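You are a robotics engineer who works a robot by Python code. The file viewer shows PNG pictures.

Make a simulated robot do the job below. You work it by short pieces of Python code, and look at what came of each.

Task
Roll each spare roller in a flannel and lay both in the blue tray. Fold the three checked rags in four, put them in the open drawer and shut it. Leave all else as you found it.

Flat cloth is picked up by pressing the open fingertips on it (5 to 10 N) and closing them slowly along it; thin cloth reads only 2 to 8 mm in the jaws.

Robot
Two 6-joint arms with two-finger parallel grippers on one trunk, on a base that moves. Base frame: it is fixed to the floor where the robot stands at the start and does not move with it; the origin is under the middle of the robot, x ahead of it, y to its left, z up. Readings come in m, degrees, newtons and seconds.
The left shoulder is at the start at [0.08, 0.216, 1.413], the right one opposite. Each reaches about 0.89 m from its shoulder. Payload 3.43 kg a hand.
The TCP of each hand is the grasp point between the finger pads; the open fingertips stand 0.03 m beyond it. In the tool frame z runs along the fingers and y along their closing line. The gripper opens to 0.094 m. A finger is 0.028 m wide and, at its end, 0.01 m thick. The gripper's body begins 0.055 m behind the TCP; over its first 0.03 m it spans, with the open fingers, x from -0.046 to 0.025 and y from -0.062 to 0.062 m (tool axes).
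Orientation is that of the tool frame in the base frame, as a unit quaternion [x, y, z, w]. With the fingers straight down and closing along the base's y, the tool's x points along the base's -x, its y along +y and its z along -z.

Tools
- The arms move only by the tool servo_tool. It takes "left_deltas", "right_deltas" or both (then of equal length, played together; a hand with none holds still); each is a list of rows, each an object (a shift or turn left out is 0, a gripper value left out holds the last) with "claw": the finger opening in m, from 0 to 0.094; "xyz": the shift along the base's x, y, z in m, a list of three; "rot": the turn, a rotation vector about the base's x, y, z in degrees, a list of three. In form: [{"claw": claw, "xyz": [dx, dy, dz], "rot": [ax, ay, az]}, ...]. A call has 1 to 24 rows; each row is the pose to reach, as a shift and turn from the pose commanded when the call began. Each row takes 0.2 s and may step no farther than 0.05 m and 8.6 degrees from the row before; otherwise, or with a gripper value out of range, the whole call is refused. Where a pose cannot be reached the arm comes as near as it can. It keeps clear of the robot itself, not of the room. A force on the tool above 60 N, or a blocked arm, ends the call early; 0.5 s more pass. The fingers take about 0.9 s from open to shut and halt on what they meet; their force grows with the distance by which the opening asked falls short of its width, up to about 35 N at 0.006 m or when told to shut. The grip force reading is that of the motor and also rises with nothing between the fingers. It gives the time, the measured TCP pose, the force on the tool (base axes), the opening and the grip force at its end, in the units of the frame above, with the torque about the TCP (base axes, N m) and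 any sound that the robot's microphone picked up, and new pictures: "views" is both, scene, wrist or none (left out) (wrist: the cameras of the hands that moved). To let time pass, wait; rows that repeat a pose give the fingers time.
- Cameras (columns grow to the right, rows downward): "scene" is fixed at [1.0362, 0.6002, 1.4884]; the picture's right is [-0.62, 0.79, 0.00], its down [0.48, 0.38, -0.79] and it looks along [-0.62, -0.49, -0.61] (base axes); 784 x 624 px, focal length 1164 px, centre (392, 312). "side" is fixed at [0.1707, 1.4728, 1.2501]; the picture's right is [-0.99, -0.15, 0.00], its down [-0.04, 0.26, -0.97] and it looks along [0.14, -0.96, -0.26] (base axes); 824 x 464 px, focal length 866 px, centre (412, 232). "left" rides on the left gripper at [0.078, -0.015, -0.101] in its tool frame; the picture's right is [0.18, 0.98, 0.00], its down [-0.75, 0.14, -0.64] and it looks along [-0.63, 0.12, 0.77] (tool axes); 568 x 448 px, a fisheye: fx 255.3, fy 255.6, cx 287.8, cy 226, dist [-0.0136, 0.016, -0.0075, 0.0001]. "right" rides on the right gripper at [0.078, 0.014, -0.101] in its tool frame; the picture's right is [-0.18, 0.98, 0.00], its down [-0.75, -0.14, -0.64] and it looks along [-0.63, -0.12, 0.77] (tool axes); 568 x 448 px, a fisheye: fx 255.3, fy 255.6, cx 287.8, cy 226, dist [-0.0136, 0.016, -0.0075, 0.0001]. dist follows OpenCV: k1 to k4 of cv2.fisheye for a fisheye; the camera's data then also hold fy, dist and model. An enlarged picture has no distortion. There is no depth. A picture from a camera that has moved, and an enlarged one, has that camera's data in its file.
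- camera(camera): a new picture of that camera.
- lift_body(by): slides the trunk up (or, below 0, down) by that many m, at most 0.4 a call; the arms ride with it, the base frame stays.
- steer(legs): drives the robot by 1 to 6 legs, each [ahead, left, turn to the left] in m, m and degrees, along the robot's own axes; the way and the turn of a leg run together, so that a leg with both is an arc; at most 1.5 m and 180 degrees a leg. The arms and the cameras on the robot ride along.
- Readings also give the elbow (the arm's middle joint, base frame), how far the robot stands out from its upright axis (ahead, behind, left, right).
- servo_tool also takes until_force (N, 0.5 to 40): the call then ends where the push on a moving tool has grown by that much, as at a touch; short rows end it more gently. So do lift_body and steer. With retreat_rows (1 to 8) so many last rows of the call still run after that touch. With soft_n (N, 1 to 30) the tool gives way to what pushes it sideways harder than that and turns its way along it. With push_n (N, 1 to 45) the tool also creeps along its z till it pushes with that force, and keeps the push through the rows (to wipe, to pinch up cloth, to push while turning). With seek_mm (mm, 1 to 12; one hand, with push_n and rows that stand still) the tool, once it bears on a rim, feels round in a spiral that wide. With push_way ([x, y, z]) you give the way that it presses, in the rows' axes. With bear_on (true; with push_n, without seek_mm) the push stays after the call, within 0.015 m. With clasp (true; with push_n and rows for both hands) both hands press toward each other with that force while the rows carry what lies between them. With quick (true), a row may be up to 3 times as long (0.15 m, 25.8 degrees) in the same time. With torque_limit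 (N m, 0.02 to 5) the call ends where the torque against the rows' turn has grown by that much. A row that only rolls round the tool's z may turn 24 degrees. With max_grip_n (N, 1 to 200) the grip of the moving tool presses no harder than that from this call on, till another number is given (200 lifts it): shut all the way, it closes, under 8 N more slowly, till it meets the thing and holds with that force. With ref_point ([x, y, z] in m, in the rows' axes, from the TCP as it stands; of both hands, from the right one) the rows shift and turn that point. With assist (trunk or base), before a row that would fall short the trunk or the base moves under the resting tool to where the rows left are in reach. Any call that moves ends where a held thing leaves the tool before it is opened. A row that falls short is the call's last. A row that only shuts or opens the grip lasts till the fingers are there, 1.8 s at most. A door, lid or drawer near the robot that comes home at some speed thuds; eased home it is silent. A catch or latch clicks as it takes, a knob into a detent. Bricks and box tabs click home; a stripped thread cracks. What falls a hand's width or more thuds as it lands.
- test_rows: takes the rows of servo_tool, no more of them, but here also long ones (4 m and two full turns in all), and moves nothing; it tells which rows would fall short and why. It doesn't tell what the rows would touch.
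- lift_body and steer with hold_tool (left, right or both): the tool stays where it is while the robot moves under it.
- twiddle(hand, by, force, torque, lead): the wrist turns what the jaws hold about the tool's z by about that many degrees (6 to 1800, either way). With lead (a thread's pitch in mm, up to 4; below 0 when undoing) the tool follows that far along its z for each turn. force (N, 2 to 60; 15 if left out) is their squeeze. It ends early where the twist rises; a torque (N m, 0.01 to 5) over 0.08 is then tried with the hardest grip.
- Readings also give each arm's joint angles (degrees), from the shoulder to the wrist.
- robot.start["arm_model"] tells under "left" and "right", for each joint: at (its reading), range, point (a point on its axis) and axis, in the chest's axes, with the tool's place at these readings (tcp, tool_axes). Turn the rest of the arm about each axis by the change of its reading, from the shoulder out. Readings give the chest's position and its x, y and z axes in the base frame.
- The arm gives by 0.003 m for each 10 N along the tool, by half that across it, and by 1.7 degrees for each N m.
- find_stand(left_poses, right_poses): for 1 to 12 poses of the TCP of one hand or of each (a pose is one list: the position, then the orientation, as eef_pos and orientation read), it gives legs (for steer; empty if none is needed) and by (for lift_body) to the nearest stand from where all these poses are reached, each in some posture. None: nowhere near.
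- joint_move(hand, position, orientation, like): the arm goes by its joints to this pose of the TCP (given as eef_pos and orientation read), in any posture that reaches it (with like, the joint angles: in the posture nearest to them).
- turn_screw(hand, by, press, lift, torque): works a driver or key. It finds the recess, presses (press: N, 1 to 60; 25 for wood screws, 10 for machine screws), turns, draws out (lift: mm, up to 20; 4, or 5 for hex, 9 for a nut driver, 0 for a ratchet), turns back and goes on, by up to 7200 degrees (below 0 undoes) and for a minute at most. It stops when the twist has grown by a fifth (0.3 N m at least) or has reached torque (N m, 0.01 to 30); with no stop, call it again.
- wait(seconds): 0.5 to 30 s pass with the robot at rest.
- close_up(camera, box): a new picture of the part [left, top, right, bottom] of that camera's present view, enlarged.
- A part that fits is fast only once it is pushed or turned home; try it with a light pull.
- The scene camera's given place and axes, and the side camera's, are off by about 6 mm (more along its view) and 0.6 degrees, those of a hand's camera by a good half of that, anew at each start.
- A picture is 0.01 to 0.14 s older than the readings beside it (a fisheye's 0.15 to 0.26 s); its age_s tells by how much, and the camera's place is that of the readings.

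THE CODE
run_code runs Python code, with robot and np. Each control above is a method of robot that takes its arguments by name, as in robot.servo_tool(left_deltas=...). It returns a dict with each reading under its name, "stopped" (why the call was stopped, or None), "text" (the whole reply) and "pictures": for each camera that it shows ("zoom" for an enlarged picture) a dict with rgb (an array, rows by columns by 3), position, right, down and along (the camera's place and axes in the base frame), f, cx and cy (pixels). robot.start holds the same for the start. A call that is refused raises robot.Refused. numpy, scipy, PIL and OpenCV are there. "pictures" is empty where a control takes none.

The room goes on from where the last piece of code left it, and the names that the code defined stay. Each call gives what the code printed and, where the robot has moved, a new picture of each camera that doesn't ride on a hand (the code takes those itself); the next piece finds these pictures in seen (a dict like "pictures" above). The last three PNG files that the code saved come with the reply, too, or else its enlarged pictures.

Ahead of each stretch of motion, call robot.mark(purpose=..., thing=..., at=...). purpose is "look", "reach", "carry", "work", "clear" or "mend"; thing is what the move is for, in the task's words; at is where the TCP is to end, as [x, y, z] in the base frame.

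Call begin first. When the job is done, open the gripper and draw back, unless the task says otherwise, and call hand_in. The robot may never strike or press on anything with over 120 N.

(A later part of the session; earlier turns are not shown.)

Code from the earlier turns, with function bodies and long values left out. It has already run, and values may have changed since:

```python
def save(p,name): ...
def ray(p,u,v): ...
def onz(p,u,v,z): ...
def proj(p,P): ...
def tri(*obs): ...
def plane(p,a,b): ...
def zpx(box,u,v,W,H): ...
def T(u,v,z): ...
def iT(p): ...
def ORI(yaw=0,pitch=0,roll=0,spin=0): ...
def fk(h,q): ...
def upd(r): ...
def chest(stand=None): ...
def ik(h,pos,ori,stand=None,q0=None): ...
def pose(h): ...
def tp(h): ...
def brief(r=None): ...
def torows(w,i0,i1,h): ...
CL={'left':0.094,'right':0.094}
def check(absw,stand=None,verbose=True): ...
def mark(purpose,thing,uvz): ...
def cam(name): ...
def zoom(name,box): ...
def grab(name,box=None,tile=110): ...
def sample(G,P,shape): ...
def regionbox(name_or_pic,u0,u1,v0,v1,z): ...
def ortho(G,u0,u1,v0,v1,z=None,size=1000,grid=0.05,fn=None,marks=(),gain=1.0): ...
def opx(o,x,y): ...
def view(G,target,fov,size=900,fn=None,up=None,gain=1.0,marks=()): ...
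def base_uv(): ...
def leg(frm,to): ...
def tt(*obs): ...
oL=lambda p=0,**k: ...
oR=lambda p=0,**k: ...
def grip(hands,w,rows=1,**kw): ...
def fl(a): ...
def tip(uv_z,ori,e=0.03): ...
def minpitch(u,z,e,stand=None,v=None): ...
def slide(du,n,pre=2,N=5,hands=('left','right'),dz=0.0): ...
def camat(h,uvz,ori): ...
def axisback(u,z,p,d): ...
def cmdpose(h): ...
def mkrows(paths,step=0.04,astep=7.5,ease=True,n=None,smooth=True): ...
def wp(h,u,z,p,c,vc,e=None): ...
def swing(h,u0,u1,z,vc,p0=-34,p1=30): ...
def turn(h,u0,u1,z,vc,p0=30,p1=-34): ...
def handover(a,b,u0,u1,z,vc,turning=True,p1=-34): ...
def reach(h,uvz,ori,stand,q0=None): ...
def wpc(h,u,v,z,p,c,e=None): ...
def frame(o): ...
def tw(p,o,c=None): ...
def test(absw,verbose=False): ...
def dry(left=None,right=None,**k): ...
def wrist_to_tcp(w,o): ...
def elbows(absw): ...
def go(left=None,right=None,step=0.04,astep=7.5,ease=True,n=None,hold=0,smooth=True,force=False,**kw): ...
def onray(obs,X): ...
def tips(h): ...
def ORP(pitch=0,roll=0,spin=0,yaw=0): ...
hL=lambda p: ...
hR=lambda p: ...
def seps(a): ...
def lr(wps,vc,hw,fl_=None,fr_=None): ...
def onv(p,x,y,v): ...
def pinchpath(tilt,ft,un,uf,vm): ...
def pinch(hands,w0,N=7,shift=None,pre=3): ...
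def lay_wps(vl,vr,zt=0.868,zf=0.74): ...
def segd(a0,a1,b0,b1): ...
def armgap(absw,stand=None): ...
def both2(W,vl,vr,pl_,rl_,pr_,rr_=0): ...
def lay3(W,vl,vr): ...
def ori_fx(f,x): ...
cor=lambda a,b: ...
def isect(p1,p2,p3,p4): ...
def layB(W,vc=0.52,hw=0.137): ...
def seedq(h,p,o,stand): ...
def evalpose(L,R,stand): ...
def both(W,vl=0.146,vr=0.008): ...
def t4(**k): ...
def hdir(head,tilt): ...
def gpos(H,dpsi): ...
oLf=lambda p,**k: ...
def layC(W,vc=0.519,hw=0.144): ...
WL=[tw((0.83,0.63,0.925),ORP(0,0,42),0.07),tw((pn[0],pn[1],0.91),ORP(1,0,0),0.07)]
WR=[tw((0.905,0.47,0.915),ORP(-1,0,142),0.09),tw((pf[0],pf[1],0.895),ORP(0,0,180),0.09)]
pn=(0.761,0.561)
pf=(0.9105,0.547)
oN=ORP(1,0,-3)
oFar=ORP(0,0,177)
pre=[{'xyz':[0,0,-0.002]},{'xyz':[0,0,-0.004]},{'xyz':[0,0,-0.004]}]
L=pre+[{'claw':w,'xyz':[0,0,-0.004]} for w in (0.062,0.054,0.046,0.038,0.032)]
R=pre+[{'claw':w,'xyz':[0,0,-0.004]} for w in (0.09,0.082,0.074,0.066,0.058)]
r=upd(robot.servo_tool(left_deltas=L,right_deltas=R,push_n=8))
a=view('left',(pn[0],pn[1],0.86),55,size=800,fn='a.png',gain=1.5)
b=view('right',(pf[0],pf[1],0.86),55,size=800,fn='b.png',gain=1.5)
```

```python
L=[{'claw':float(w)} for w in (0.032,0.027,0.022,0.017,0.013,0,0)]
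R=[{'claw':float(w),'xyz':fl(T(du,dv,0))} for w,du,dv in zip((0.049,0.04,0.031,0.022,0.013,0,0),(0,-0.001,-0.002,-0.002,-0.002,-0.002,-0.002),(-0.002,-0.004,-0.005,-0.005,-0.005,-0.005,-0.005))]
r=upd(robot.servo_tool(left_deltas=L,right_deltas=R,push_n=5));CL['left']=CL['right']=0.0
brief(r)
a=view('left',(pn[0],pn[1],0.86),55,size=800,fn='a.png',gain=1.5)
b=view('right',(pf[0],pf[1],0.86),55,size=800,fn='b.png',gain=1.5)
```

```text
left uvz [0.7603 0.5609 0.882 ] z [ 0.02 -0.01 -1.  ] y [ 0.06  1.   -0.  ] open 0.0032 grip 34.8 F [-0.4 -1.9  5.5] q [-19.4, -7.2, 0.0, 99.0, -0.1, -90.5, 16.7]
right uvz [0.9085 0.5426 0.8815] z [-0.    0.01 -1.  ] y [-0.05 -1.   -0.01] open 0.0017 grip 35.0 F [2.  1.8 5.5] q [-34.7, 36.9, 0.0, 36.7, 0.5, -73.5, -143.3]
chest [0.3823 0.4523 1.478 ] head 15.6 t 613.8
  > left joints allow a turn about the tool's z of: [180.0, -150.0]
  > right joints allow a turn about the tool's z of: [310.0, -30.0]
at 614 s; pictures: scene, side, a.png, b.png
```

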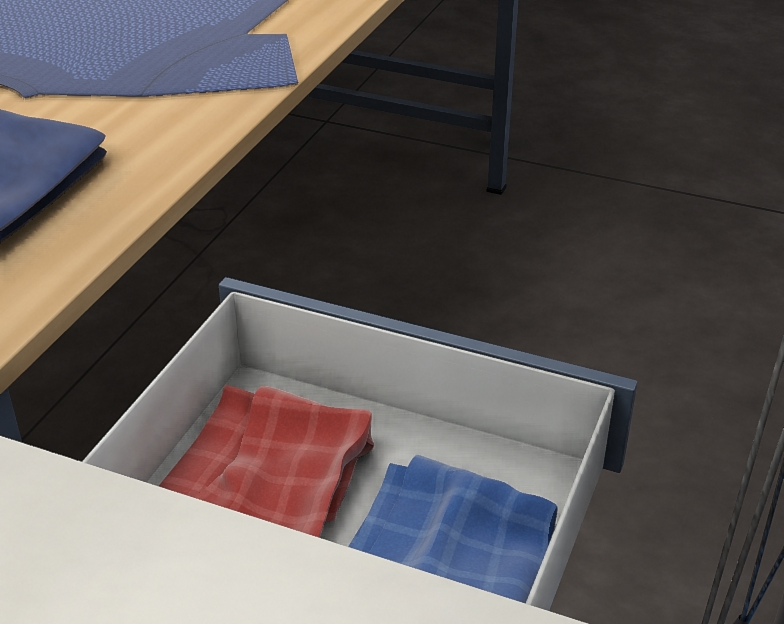

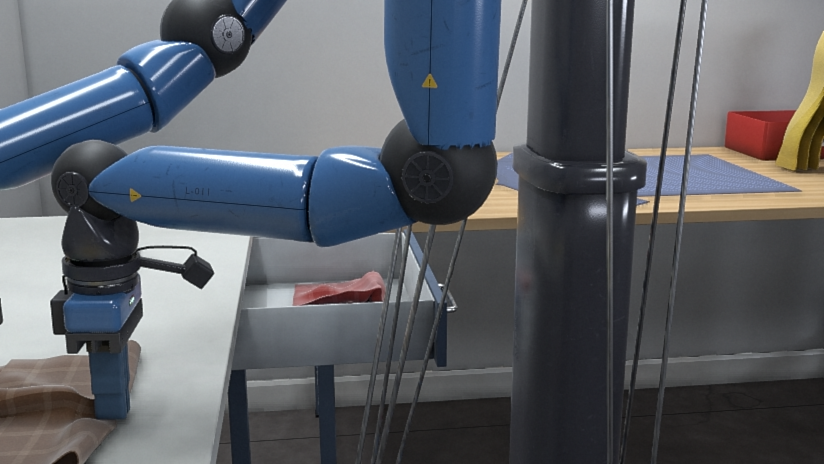

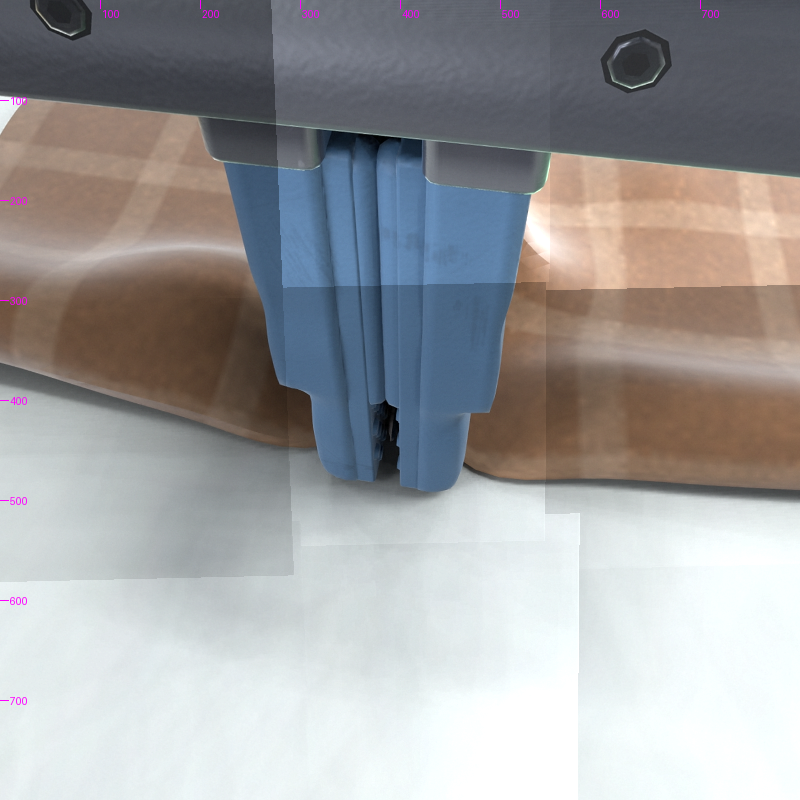

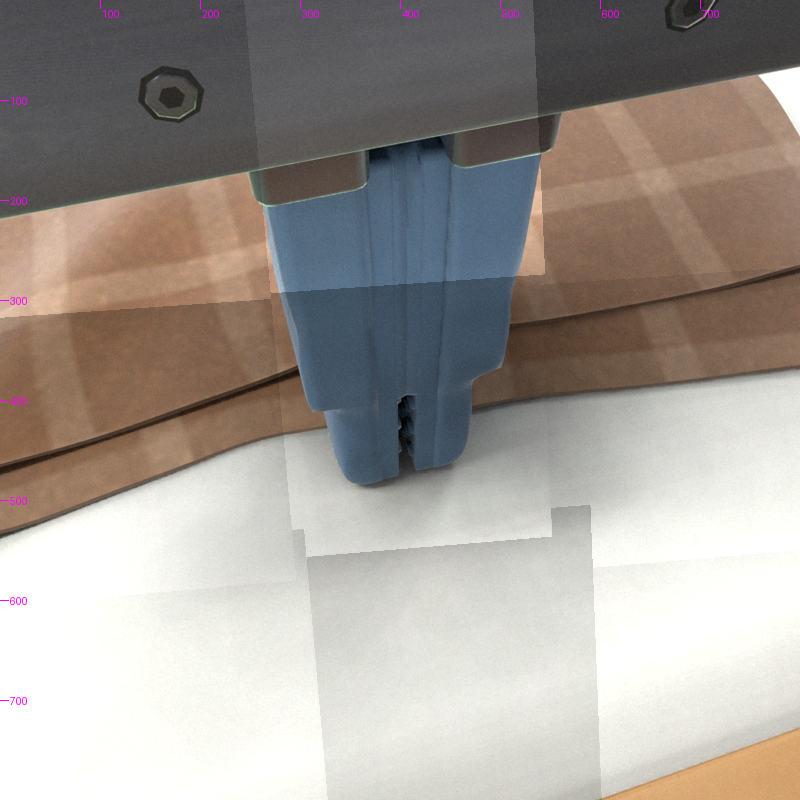

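```python
mark('work','brown checked rag',(0.835,0.55,1.045))
r=upd(robot.lift_body(by=0.022))
r=go(left=[tw((0.762,0.558,0.93),ORP(5,0,-3)),tw((0.762,0.553,1.015),ORP(10,0,-3))],right=[tw((0.908,0.543,0.93),ORP(1,0,177)),tw((0.908,0.542,1.015),ORP(3,0,177))],step=0.03)
brief(r)
a=view('left',(0.78,0.55,0.93),75,size=800,fn='a.png',gain=1.4)
b=view('right',(0.88,0.545,0.93),75,size=800,fn='b.png',gain=1.4)
c=view('side',(0.80,0.55,0.94),16,size=900,fn='c.png',gain=1.5)
```

```text
left uvz [0.7569 0.5531 1.0443] z [ 0.18  0.   -0.98] y [0.05 1.   0.01] open 0.0032 grip 34.9 F [-0.7 -0.4 -1.4] q [-23.8, -9.2, 0.0, 125.8, -4.6, -107.3, 19.3]
right uvz [0.9066 0.5423 1.0455] z [ 0.05 -0.   -1.  ] y [-0.05 -1.   -0.  ] open 0.0017 grip 35.0 F [ 0.1  1.2 -1.5] q [-35.8, 30.2, 0.0, 74.5, -1.9, -102.2, -142.0]
chest [0.3842 0.4525 1.5006] head 15.6 t 616.5
  > left joints allow a turn about the tool's z of: [190.0, -80.0]
  > right joints allow a turn about the tool's z of: [310.0, -30.0]
at 619 s; pictures: scene, side, a.png, b.png, c.png
```

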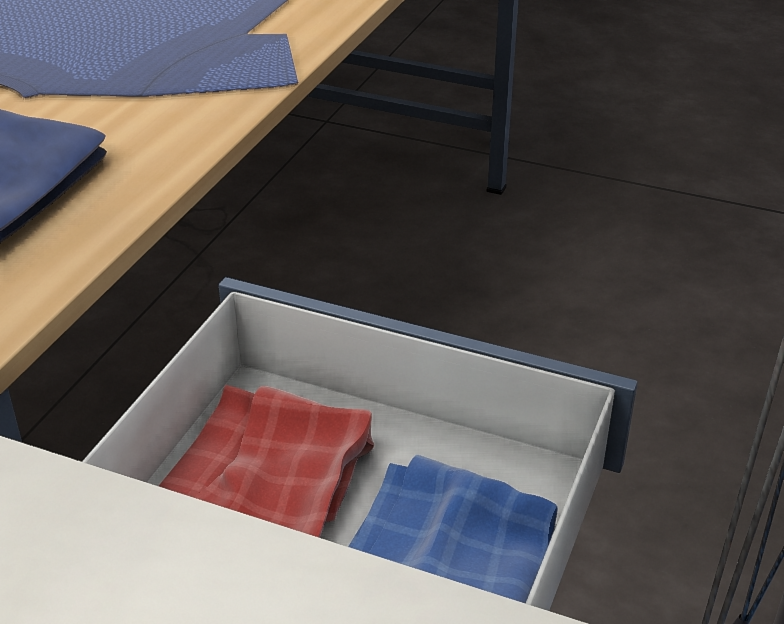

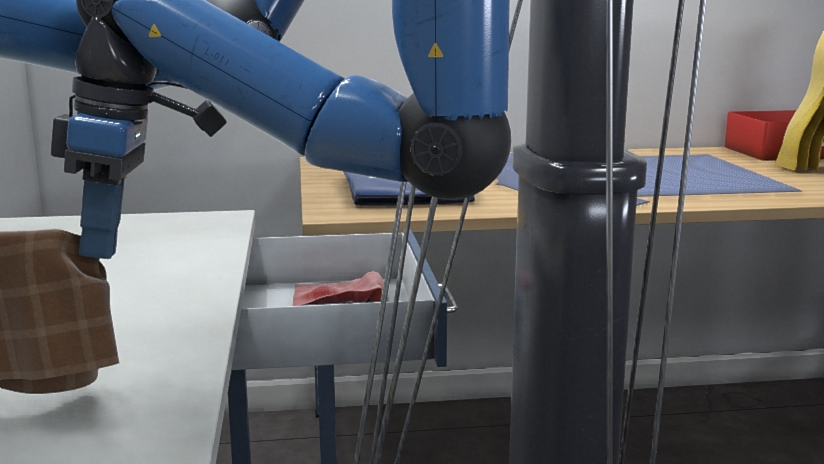

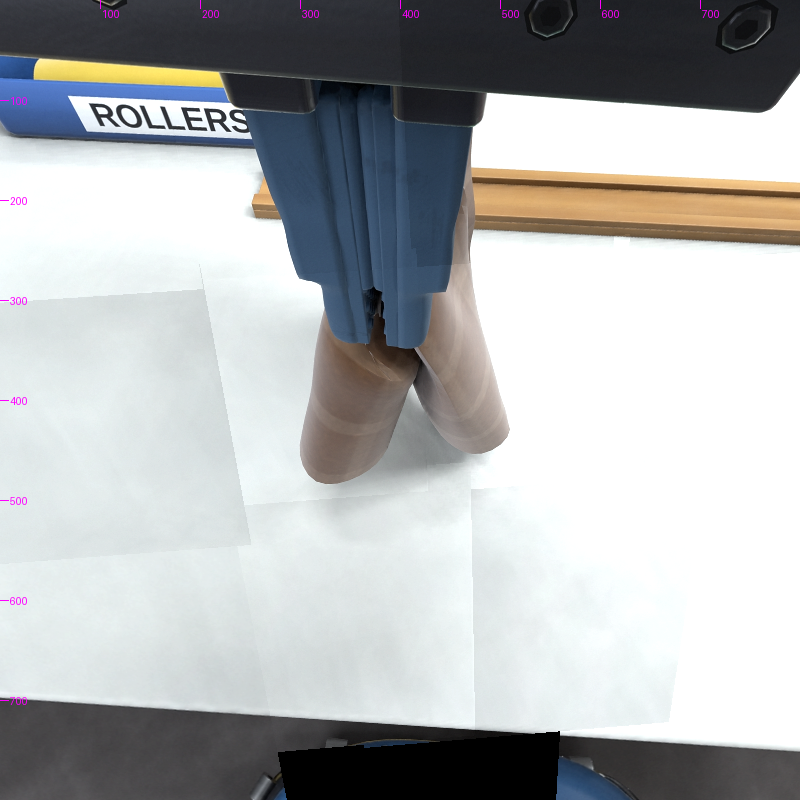

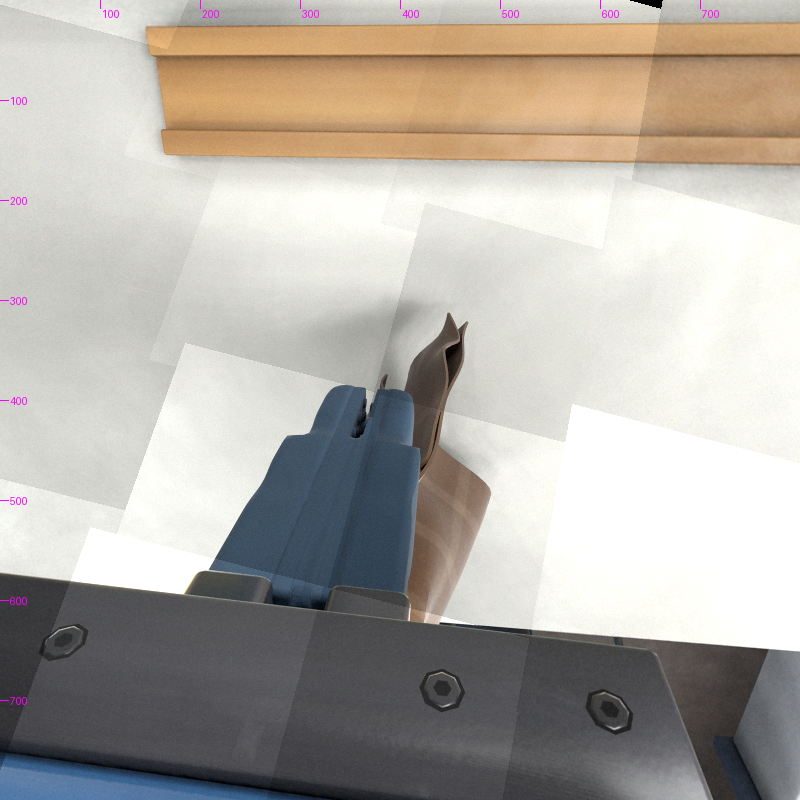

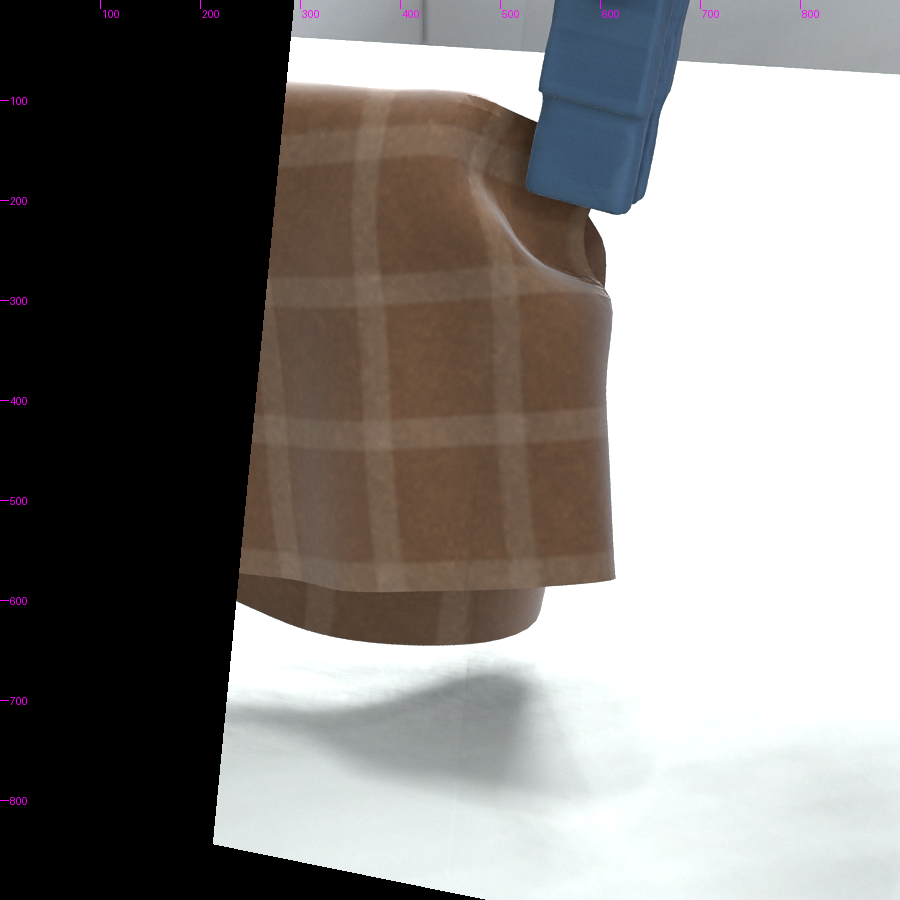

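```python
print('upper near',tt((c,615,579),(a,325,483)),'lower near',tt((c,540,615),(a,485,452)))
for z in (0.87,0.88,0.89,0.90): print(z,iT(onz(b,449,313,z)).round(3),iT(onz(b,467,321,z)).round(3),iT(onz(b,386,374,z)).round(3), iT(onz(c,420,645,z)).round(3))
print(tips('left'),tips('right'))
stand=(0.39,0.452,1.41,-65)
for vl_,vr_ in ((0.148,0.002),(0.073,-0.073),(-0.025,-0.171)):
    print(vl_,vr_)
    for u,z in ((0.61,0.905),(0.57,0.86),(0.52,0.81),(0.49,0.785),(0.45,0.785)):
        print('  ',u,z,evalpose(tw((u,vl_,z),ORI(pitch=0,roll=-5 if z>0.85 else 0,spin=-90),0),tw((u,vr_,z),oR(0),0),stand))
```

```text
upper near (array([0.7444, 0.5804, 0.9185]), array([0.0008, 0.0008])) lower near (array([0.7843, 0.5041, 0.8723]), array([0.0003, 0.0003]))
0.87 [0.907 0.524 0.87 ] [0.902 0.514 0.87 ] [0.869 0.559 0.87 ] [0.815 0.53  0.87 ]
0.88 [0.909 0.524 0.88 ] [0.905 0.515 0.88 ] [0.873 0.558 0.88 ] [0.808 0.552 0.88 ]
0.89 [0.912 0.524 0.89 ] [0.908 0.515 0.89 ] [0.877 0.557 0.89 ] [0.802 0.574 0.89 ]
0.9 [0.914 0.524 0.9  ] [0.91  0.515 0.9  ] [0.881 0.555 0.9  ] [0.796 0.596 0.9  ]
[0.7622 0.5532 1.0148] [0.9082 0.5423 1.0155]
0.148 0.002
   0.61 0.905 (0.132, {'left': (0.0, 0.23, [-27, -6, 120, 0, -109, 2]), 'right': (0.0, 0.263, [-28, 21, 86, 0, -107, -127])})
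   0.57 0.86 (0.127, {'left': (0.0, 0.232, [-34, -7, 113, -1, -100, 9]), 'right': (0.0, 0.253, [-25, 15, 87, 0, -101, -130])})
   0.52 0.81 (0.104, {'left': (0.0, 0.224, [-42, -3, 99, 0, -96, 17]), 'right': (0.0, 0.246, [-20, 8, 86, 0, -94, -134])})
   0.49 0.785 (0.099, {'left': (0.0, 0.218, [-47, -1, 93, 0, -92, 22]), 'right': (0.0, 0.244, [-17, 5, 86, 0, -91, -138])})
   0.45 0.785 (0.09, {'left': (0.0, 0.209, [-53, 1, 90, 0, -92, 28]), 'right': (0.0, 0.24, [-13, 1, 90, 0, -92, -142])})
0.073 -0.073
   0.61 0.905 (0.12, {'left': (0.0, 0.233, [-26, 5, 107, 0, -107, 1]), 'right': (0.0, 0.306, [-22, 29, 73, 0, -102, -133])})
   0.57 0.86 (0.114, {'left': (0.0, 0.225, [-32, 4, 100, -1, -99, 7]), 'right': (0.0, 0.295, [-18, 23, 74, 0, -97, -137])})
   0.52 0.81 (0.092, {'left': (0.0, 0.218, [-39, 9, 86, 0, -94, 14]), 'right': (0.0, 0.286, [-14, 18, 73, 0, -91, -141])})
   0.49 0.785 (0.088, {'left': (0.0, 0.212, [-43, 10, 79, 0, -89, 18]), 'right': (0.0, 0.282, [-11, 15, 72, 0, -88, -144])})
   0.45 0.785 (0.078, {'left': (0.0, 0.204, [-48, 13, 76, 0, -89, 23]), 'right': (0.0, 0.276, [-6, 11, 78, 0, -89, -148])})
-0.025 -0.171
   0.61 0.905 (0.108, {'left': (0.0, 0.267, [-26, 20, 86, 0, -102, 1]), 'right': (0.0, 0.379, [-15, 44, 46, 0, -90, -140])})
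   0.57 0.86 (0.103, {'left': (0.0, 0.254, [-31, 20, 79, 0, -94, 6]), 'right': (0.0, 0.371, [-12, 39, 47, 0, -86, -143])})
   0.52 0.81 (0.086, {'left': (0.0, 0.255, [-36, 26, 61, 0, -87, 11]), 'right': (0.0, 0.365, [-7, 35, 46, 0, -81, -148])})
   0.49 0.785 (0.083, {'left': (0.0, 0.253, [-40, 28, 52, 0, -80, 15]), 'right': (0.0, 0.364, [-5, 33, 45, 0, -77, -150])})
   0.45 0.785 (0.073, {'left': (0.0, 0.247, [-44, 31, 47, 0, -78, 19]), 'right': (0.0, 0.354, [-1, 28, 53, 0, -81, -154])})
at 619 s; pictures: none, as the robot has not moved
```

```python
mark('carry','brown checked rag',(0.605,0.071,0.95))
lg=leg(base_uv(),(0.39,0.455,-65));print(lg)
r=upd(robot.steer(legs=[lg]));print(base_uv(),r['stopped'],tips('left'),tips('right'))
WL=[tw((0.60,0.144,1.01),ORI(pitch=3,roll=-8,spin=-90))];WR=[tw((0.60,-0.002,1.01),ORI(pitch=5,roll=-2,spin=90))]
r=go(left=WL,right=WR,step=0.03)
r=upd(robot.lift_body(by=-0.09));brief(r)
a=view('left',(0.60,0.12,0.82),75,size=800,fn='a.png',gain=1.3)
b=view('right',(0.60,0.02,0.82),75,size=800,fn='b.png',gain=1.3)
c=view('scene',(0.56,0.07,0.82),18,size=900,fn='c.png',gain=1.3)
```

```text
[0.0034604843541198543, 0.008229143766916455, -64.4]
[  0.3904   0.4591 -65.1   ] None [0.6435 0.1586 1.0148] [0.6958 0.0217 1.0153]
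left uvz [0.5989 0.1477 0.9503] z [ 0.05 -0.14 -0.99] y [1.   0.01 0.05] open 0.0032 grip 35.1 F [-0.6  0.7 -0.7] q [-30.7, -5.9, 0.0, 122.1, -3.8, -108.6, 4.8]
right uvz [ 0.5974 -0.0017  0.9506] z [ 0.09 -0.03 -1.  ] y [-1.   -0.01 -0.09] open 0.0017 grip 34.8 F [ 1.3 -0.1 -1.6] q [-25.7, 17.6, 0.0, 93.2, 1.8, -105.9, -129.1]
chest [0.3905 0.457  1.4105] head -48.9 t 625.8
at 626 s; pictures: scene, side, a.png, b.png, c.png
```

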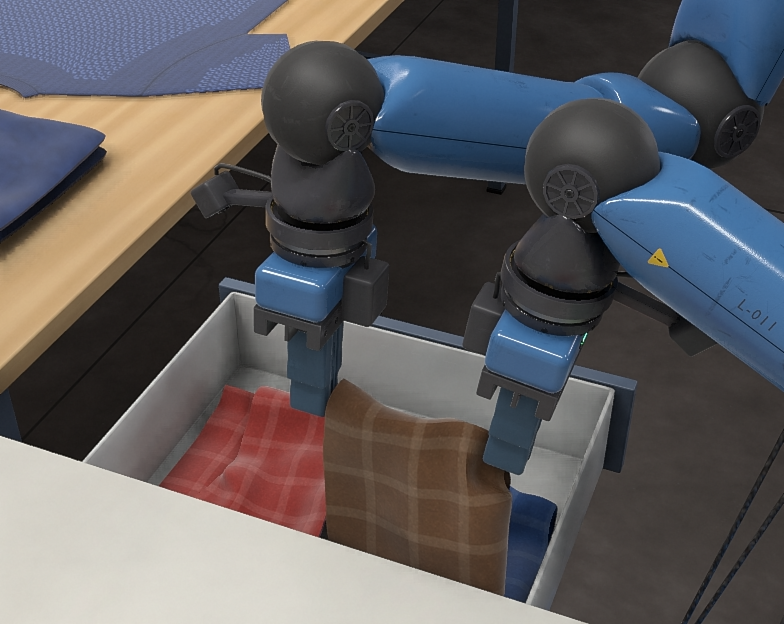

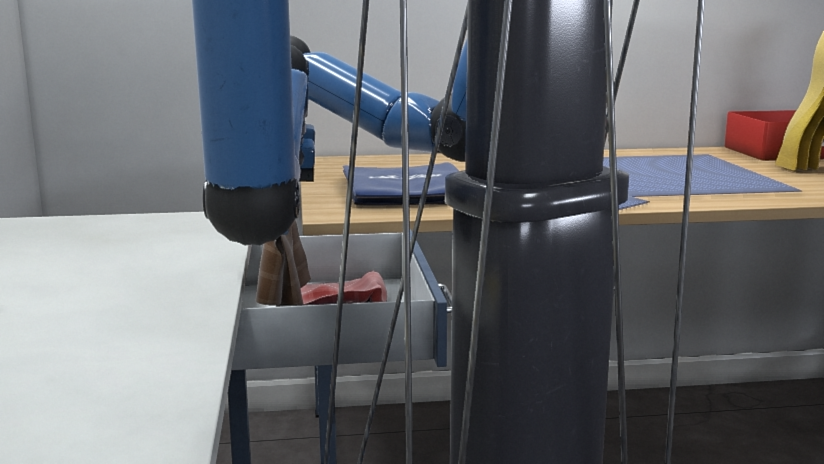

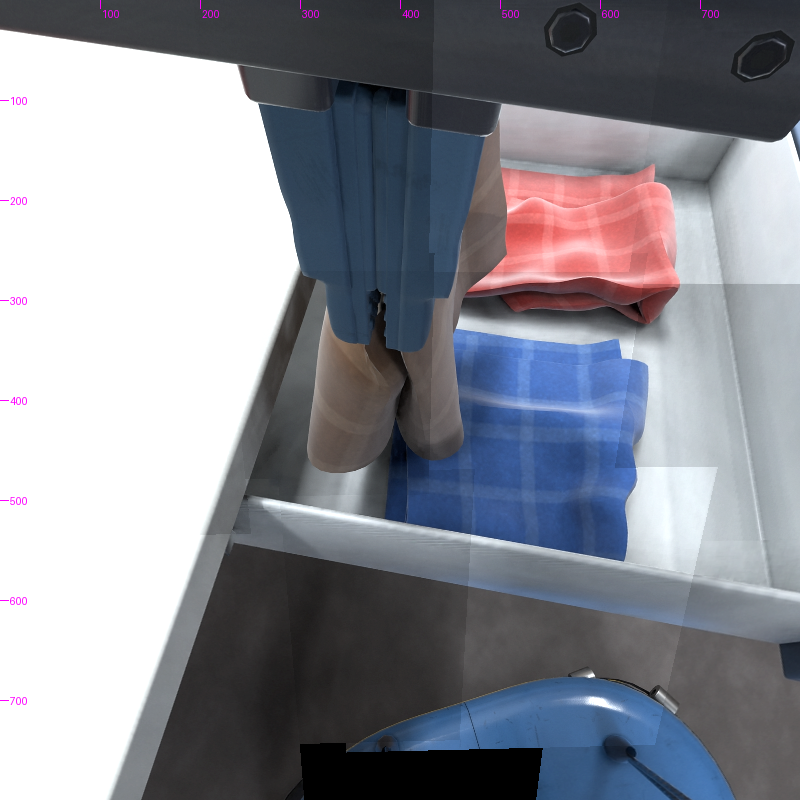

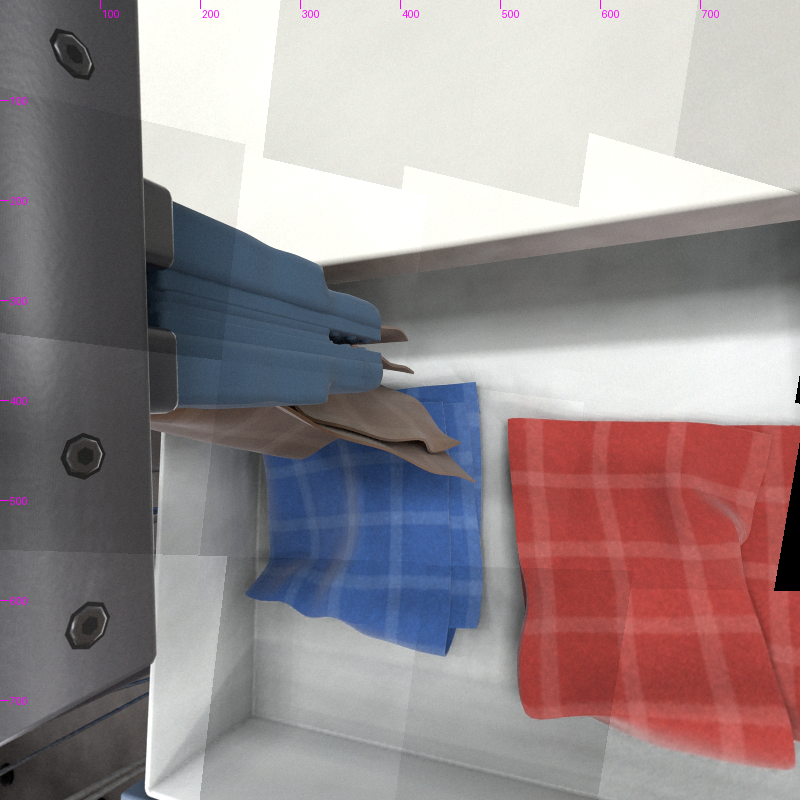

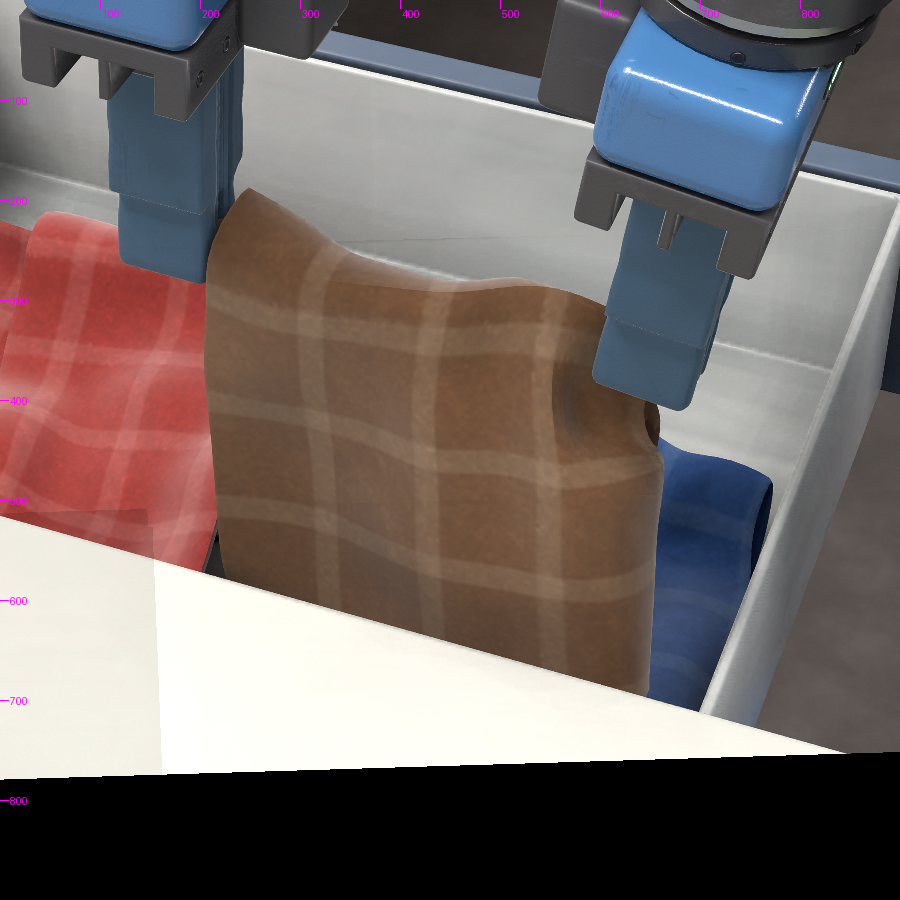

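```python
print(tt((b,473,481),(a,507,253)),tt((b,459,443),(a,507,253)))
for z in (0.775,0.785,0.80,0.815):
    print(z,[iT(onz(b,*p,z)).round(3).tolist() for p in ((473,481),(459,443),(413,372),(408,340))],[iT(onz(a,*p,z)).round(3).tolist() for p in ((435,460),(340,472))])
print(tips('left'),tips('right'))
```

```text
(array([ 0.5574, -0.0093,  0.7959]), array([0.003, 0.003])) (array([ 0.5672, -0.0033,  0.8028]), array([0.0121, 0.0121]))
0.775 [[0.559, -0.004, 0.775], [0.58, 0.004, 0.775], [0.621, 0.031, 0.775], [0.64, 0.034, 0.775]] [[0.579, 0.129, 0.775], [0.628, 0.145, 0.775]]
0.785 [[0.56, -0.007, 0.785], [0.58, 0.001, 0.785], [0.619, 0.027, 0.785], [0.637, 0.03, 0.785]] [[0.579, 0.133, 0.785], [0.626, 0.148, 0.785]]
0.8 [[0.561, -0.011, 0.8], [0.579, -0.004, 0.8], [0.617, 0.021, 0.8], [0.634, 0.024, 0.8]] [[0.579, 0.139, 0.8], [0.624, 0.154, 0.8]]
0.815 [[0.562, -0.014, 0.815], [0.579, -0.008, 0.815], [0.614, 0.015, 0.815], [0.63, 0.018, 0.815]] [[0.579, 0.146, 0.815], [0.621, 0.159, 0.815]]
[0.6003 0.1436 0.9206] [ 0.6    -0.0027  0.9207]
at 626 s; pictures: none, as the robot has not moved
```

```python
WLs=[(0.619,0.897,-7,8),(0.615,0.881,-6,8),(0.592,0.867,-5,6),(0.568,0.843,-3,3),(0.533,0.816,-1,0),(0.505,0.792,0,-2)]
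WRs=[(0.632,0.892,12),(0.632,0.873,12),(0.593,0.865,8),(0.556,0.845,4),(0.516,0.817,0),(0.487,0.792,-2)]
WL=[tw((u,0.146,z),ORI(pitch=p,roll=rl,spin=-90)) for u,z,rl,p in WLs];WR=[tw((u,0.001,z),ORI(pitch=p,spin=90)) for u,z,p in WRs]
absw=mkrows({'left':WL,'right':WR},0.02,7.5,True,None,True);print(test(absw)['text']);print(armgap(absw))
mark('carry','brown checked rag',(0.496,0.073,0.82))
r=go(left=WL,right=WR,step=0.02);brief(r)
a=view('left',(0.53,0.10,0.76),80,size=800,fn='a.png',gain=1.3)
b=view('right',(0.53,0.03,0.76),80,size=900,fn='b.png',gain=1.4)
c=view('scene',(0.53,0.07,0.77),16,size=900,fn='c.png',gain=1.3)
```

```text
every row is in reach
[0.135, 0.135, 0.135, 0.134, 0.129, 0.128, 0.128, 0.127, 0.125, 0.122, 0.118, 0.115, 0.112, 0.111]
left uvz [0.5052 0.1454 0.8209] z [-0.03  0.   -1.  ] y [ 1.   -0.   -0.03] open 0.0032 grip 34.7 F [-1. -0.  0.] q [-43.2, -1.4, 0.0, 94.2, 1.4, -92.3, 18.3]
right uvz [0.488  0.0015 0.8211] z [-0.03 -0.01 -1.  ] y [-1.    0.    0.03] open 0.0017 grip 35.3 F [ 0.3 -0.3 -0.6] q [-17.6, 6.1, 0.0, 85.5, -1.6, -92.5, -137.4]
chest [0.3906 0.457  1.4105] head -48.9 t 630.1
  > left joints allow a turn about the tool's z of: [190.0, -150.0]
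  > right joints allow a turn about the tool's z of: [310.0, -30.0]
at 630 s; pictures: scene, side, a.png, b.png, c.png
```

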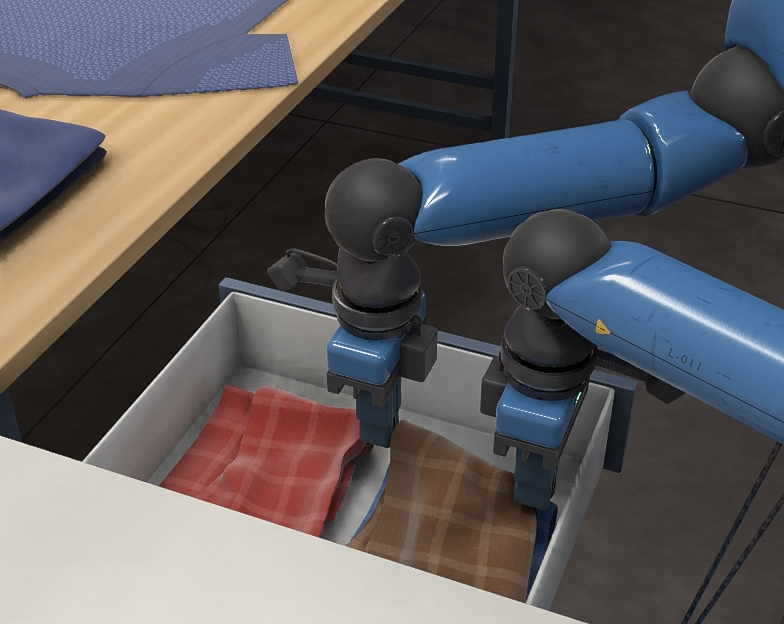

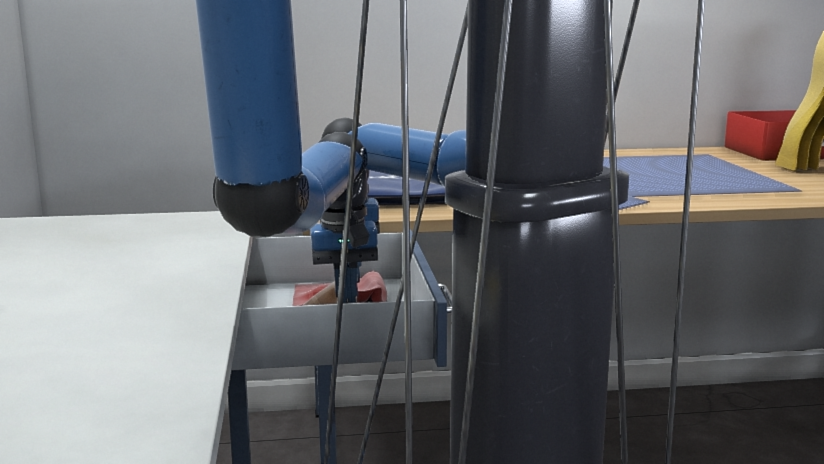

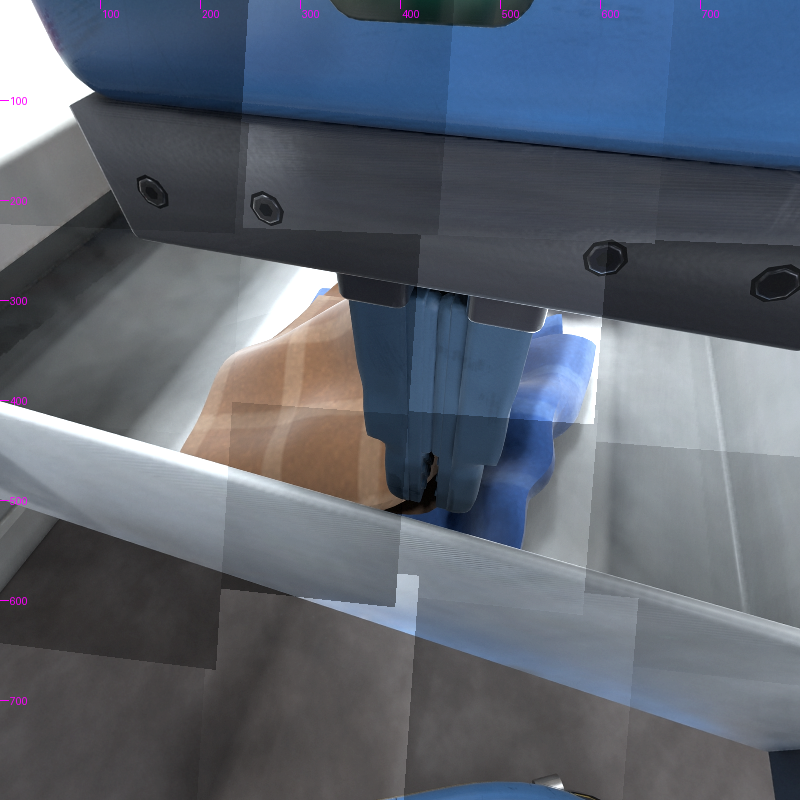

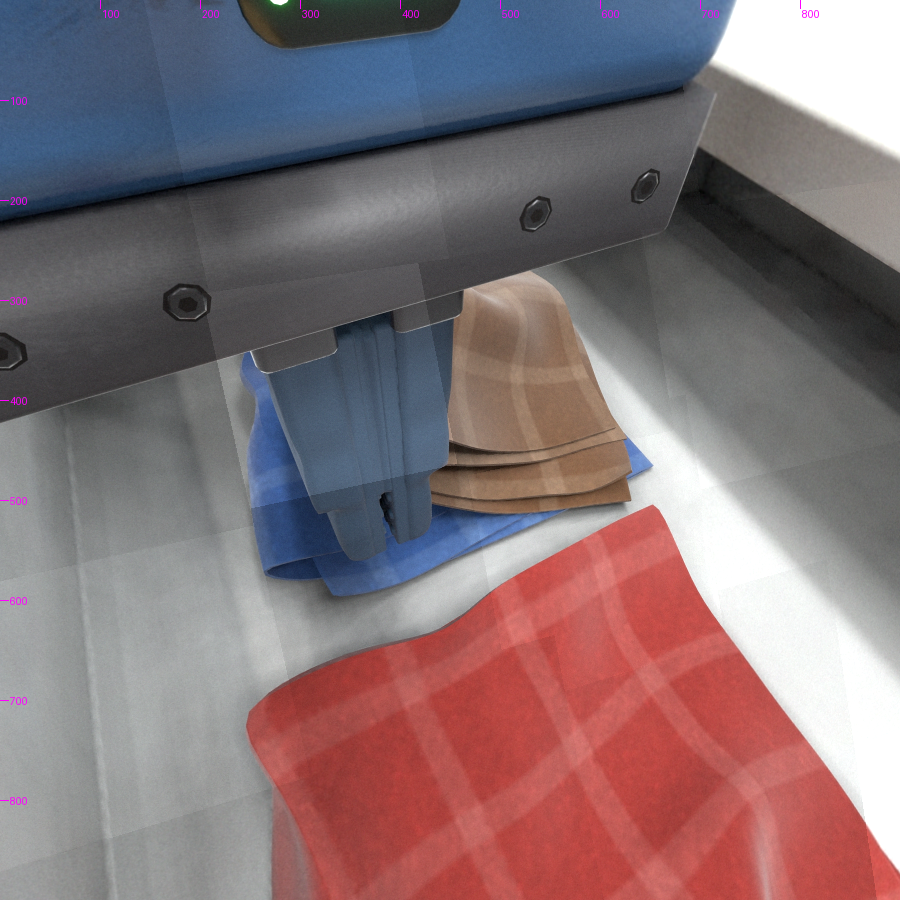

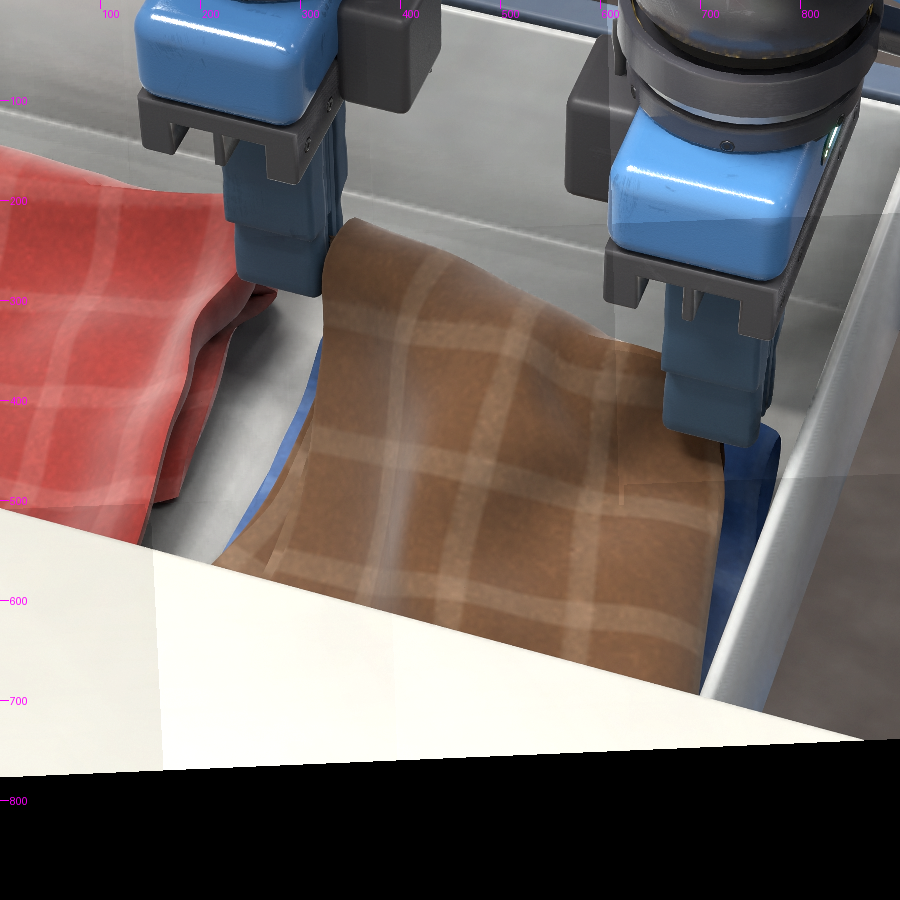

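```python
def both2(W):
    return dict(left=[tw((ul,vl,z),ORI(pitch=p,spin=-90),c_) for ul,vl,ur,vr,z,p,c_ in W],right=[tw((ur,vr,z),ORI(pitch=p,spin=90),c_) for ul,vl,ur,vr,z,p,c_ in W])
r=go(**both2([(0.496,0.146,0.478,0.001,0.777,-2,None)]),n=2)
mark('clear','brown checked rag',(0.45,0.075,0.87))
r=grip(['left','right'],0.03)
P=both2([(0.472,0.144,0.457,0.009,0.777,-2,0.03),(0.447,0.142,0.435,0.012,0.779,-2,0.03),(0.44,0.144,0.43,0.008,0.805,-1,0.03),(0.45,0.146,0.435,0.0,0.85,0,0.03)])
absw=mkrows(P,0.02,7.5,True,None,True);print(test(absw)['text']);print(armgap(absw))
r=go(**P,step=0.02);brief(r)
a=view('left',(0.52,0.09,0.75),80,size=800,fn='a.png',gain=1.3)
b=view('right',(0.52,0.04,0.75),80,size=900,fn='b.png',gain=1.4)
c=view('scene',(0.51,0.07,0.76),16,size=900,fn='c.png',gain=1.3)
```

```text
every row is in reach
[0.112, 0.107, 0.098, 0.091, 0.088, 0.088, 0.09, 0.094, 0.096]
left uvz [0.4505 0.1462 0.8796] z [-0.    0.01 -1.  ] y [ 1.  0. -0.] open 0.0302 grip 0.0 F [-1.3  0.5 -1.1] q [-52.0, 2.5, 0.0, 100.4, 0.2, -103.1, 27.2]
right uvz [0.4352 0.0006 0.8801] z [-0.  0. -1.] y [-1.  0.  0.] open 0.0299 grip 0.1 F [ 0.5  0.6 -0.4] q [-10.3, 0.7, 0.0, 102.5, -0.1, -103.3, -144.7]
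chest [0.3905 0.457  1.4105] head -48.9 t 634.1
  > left joints allow a turn about the tool's z of: [200.0, -140.0]
  > right joints allow a turn about the tool's z of: [310.0, -20.0]
at 634 s; pictures: scene, side, a.png, b.png, c.png
```

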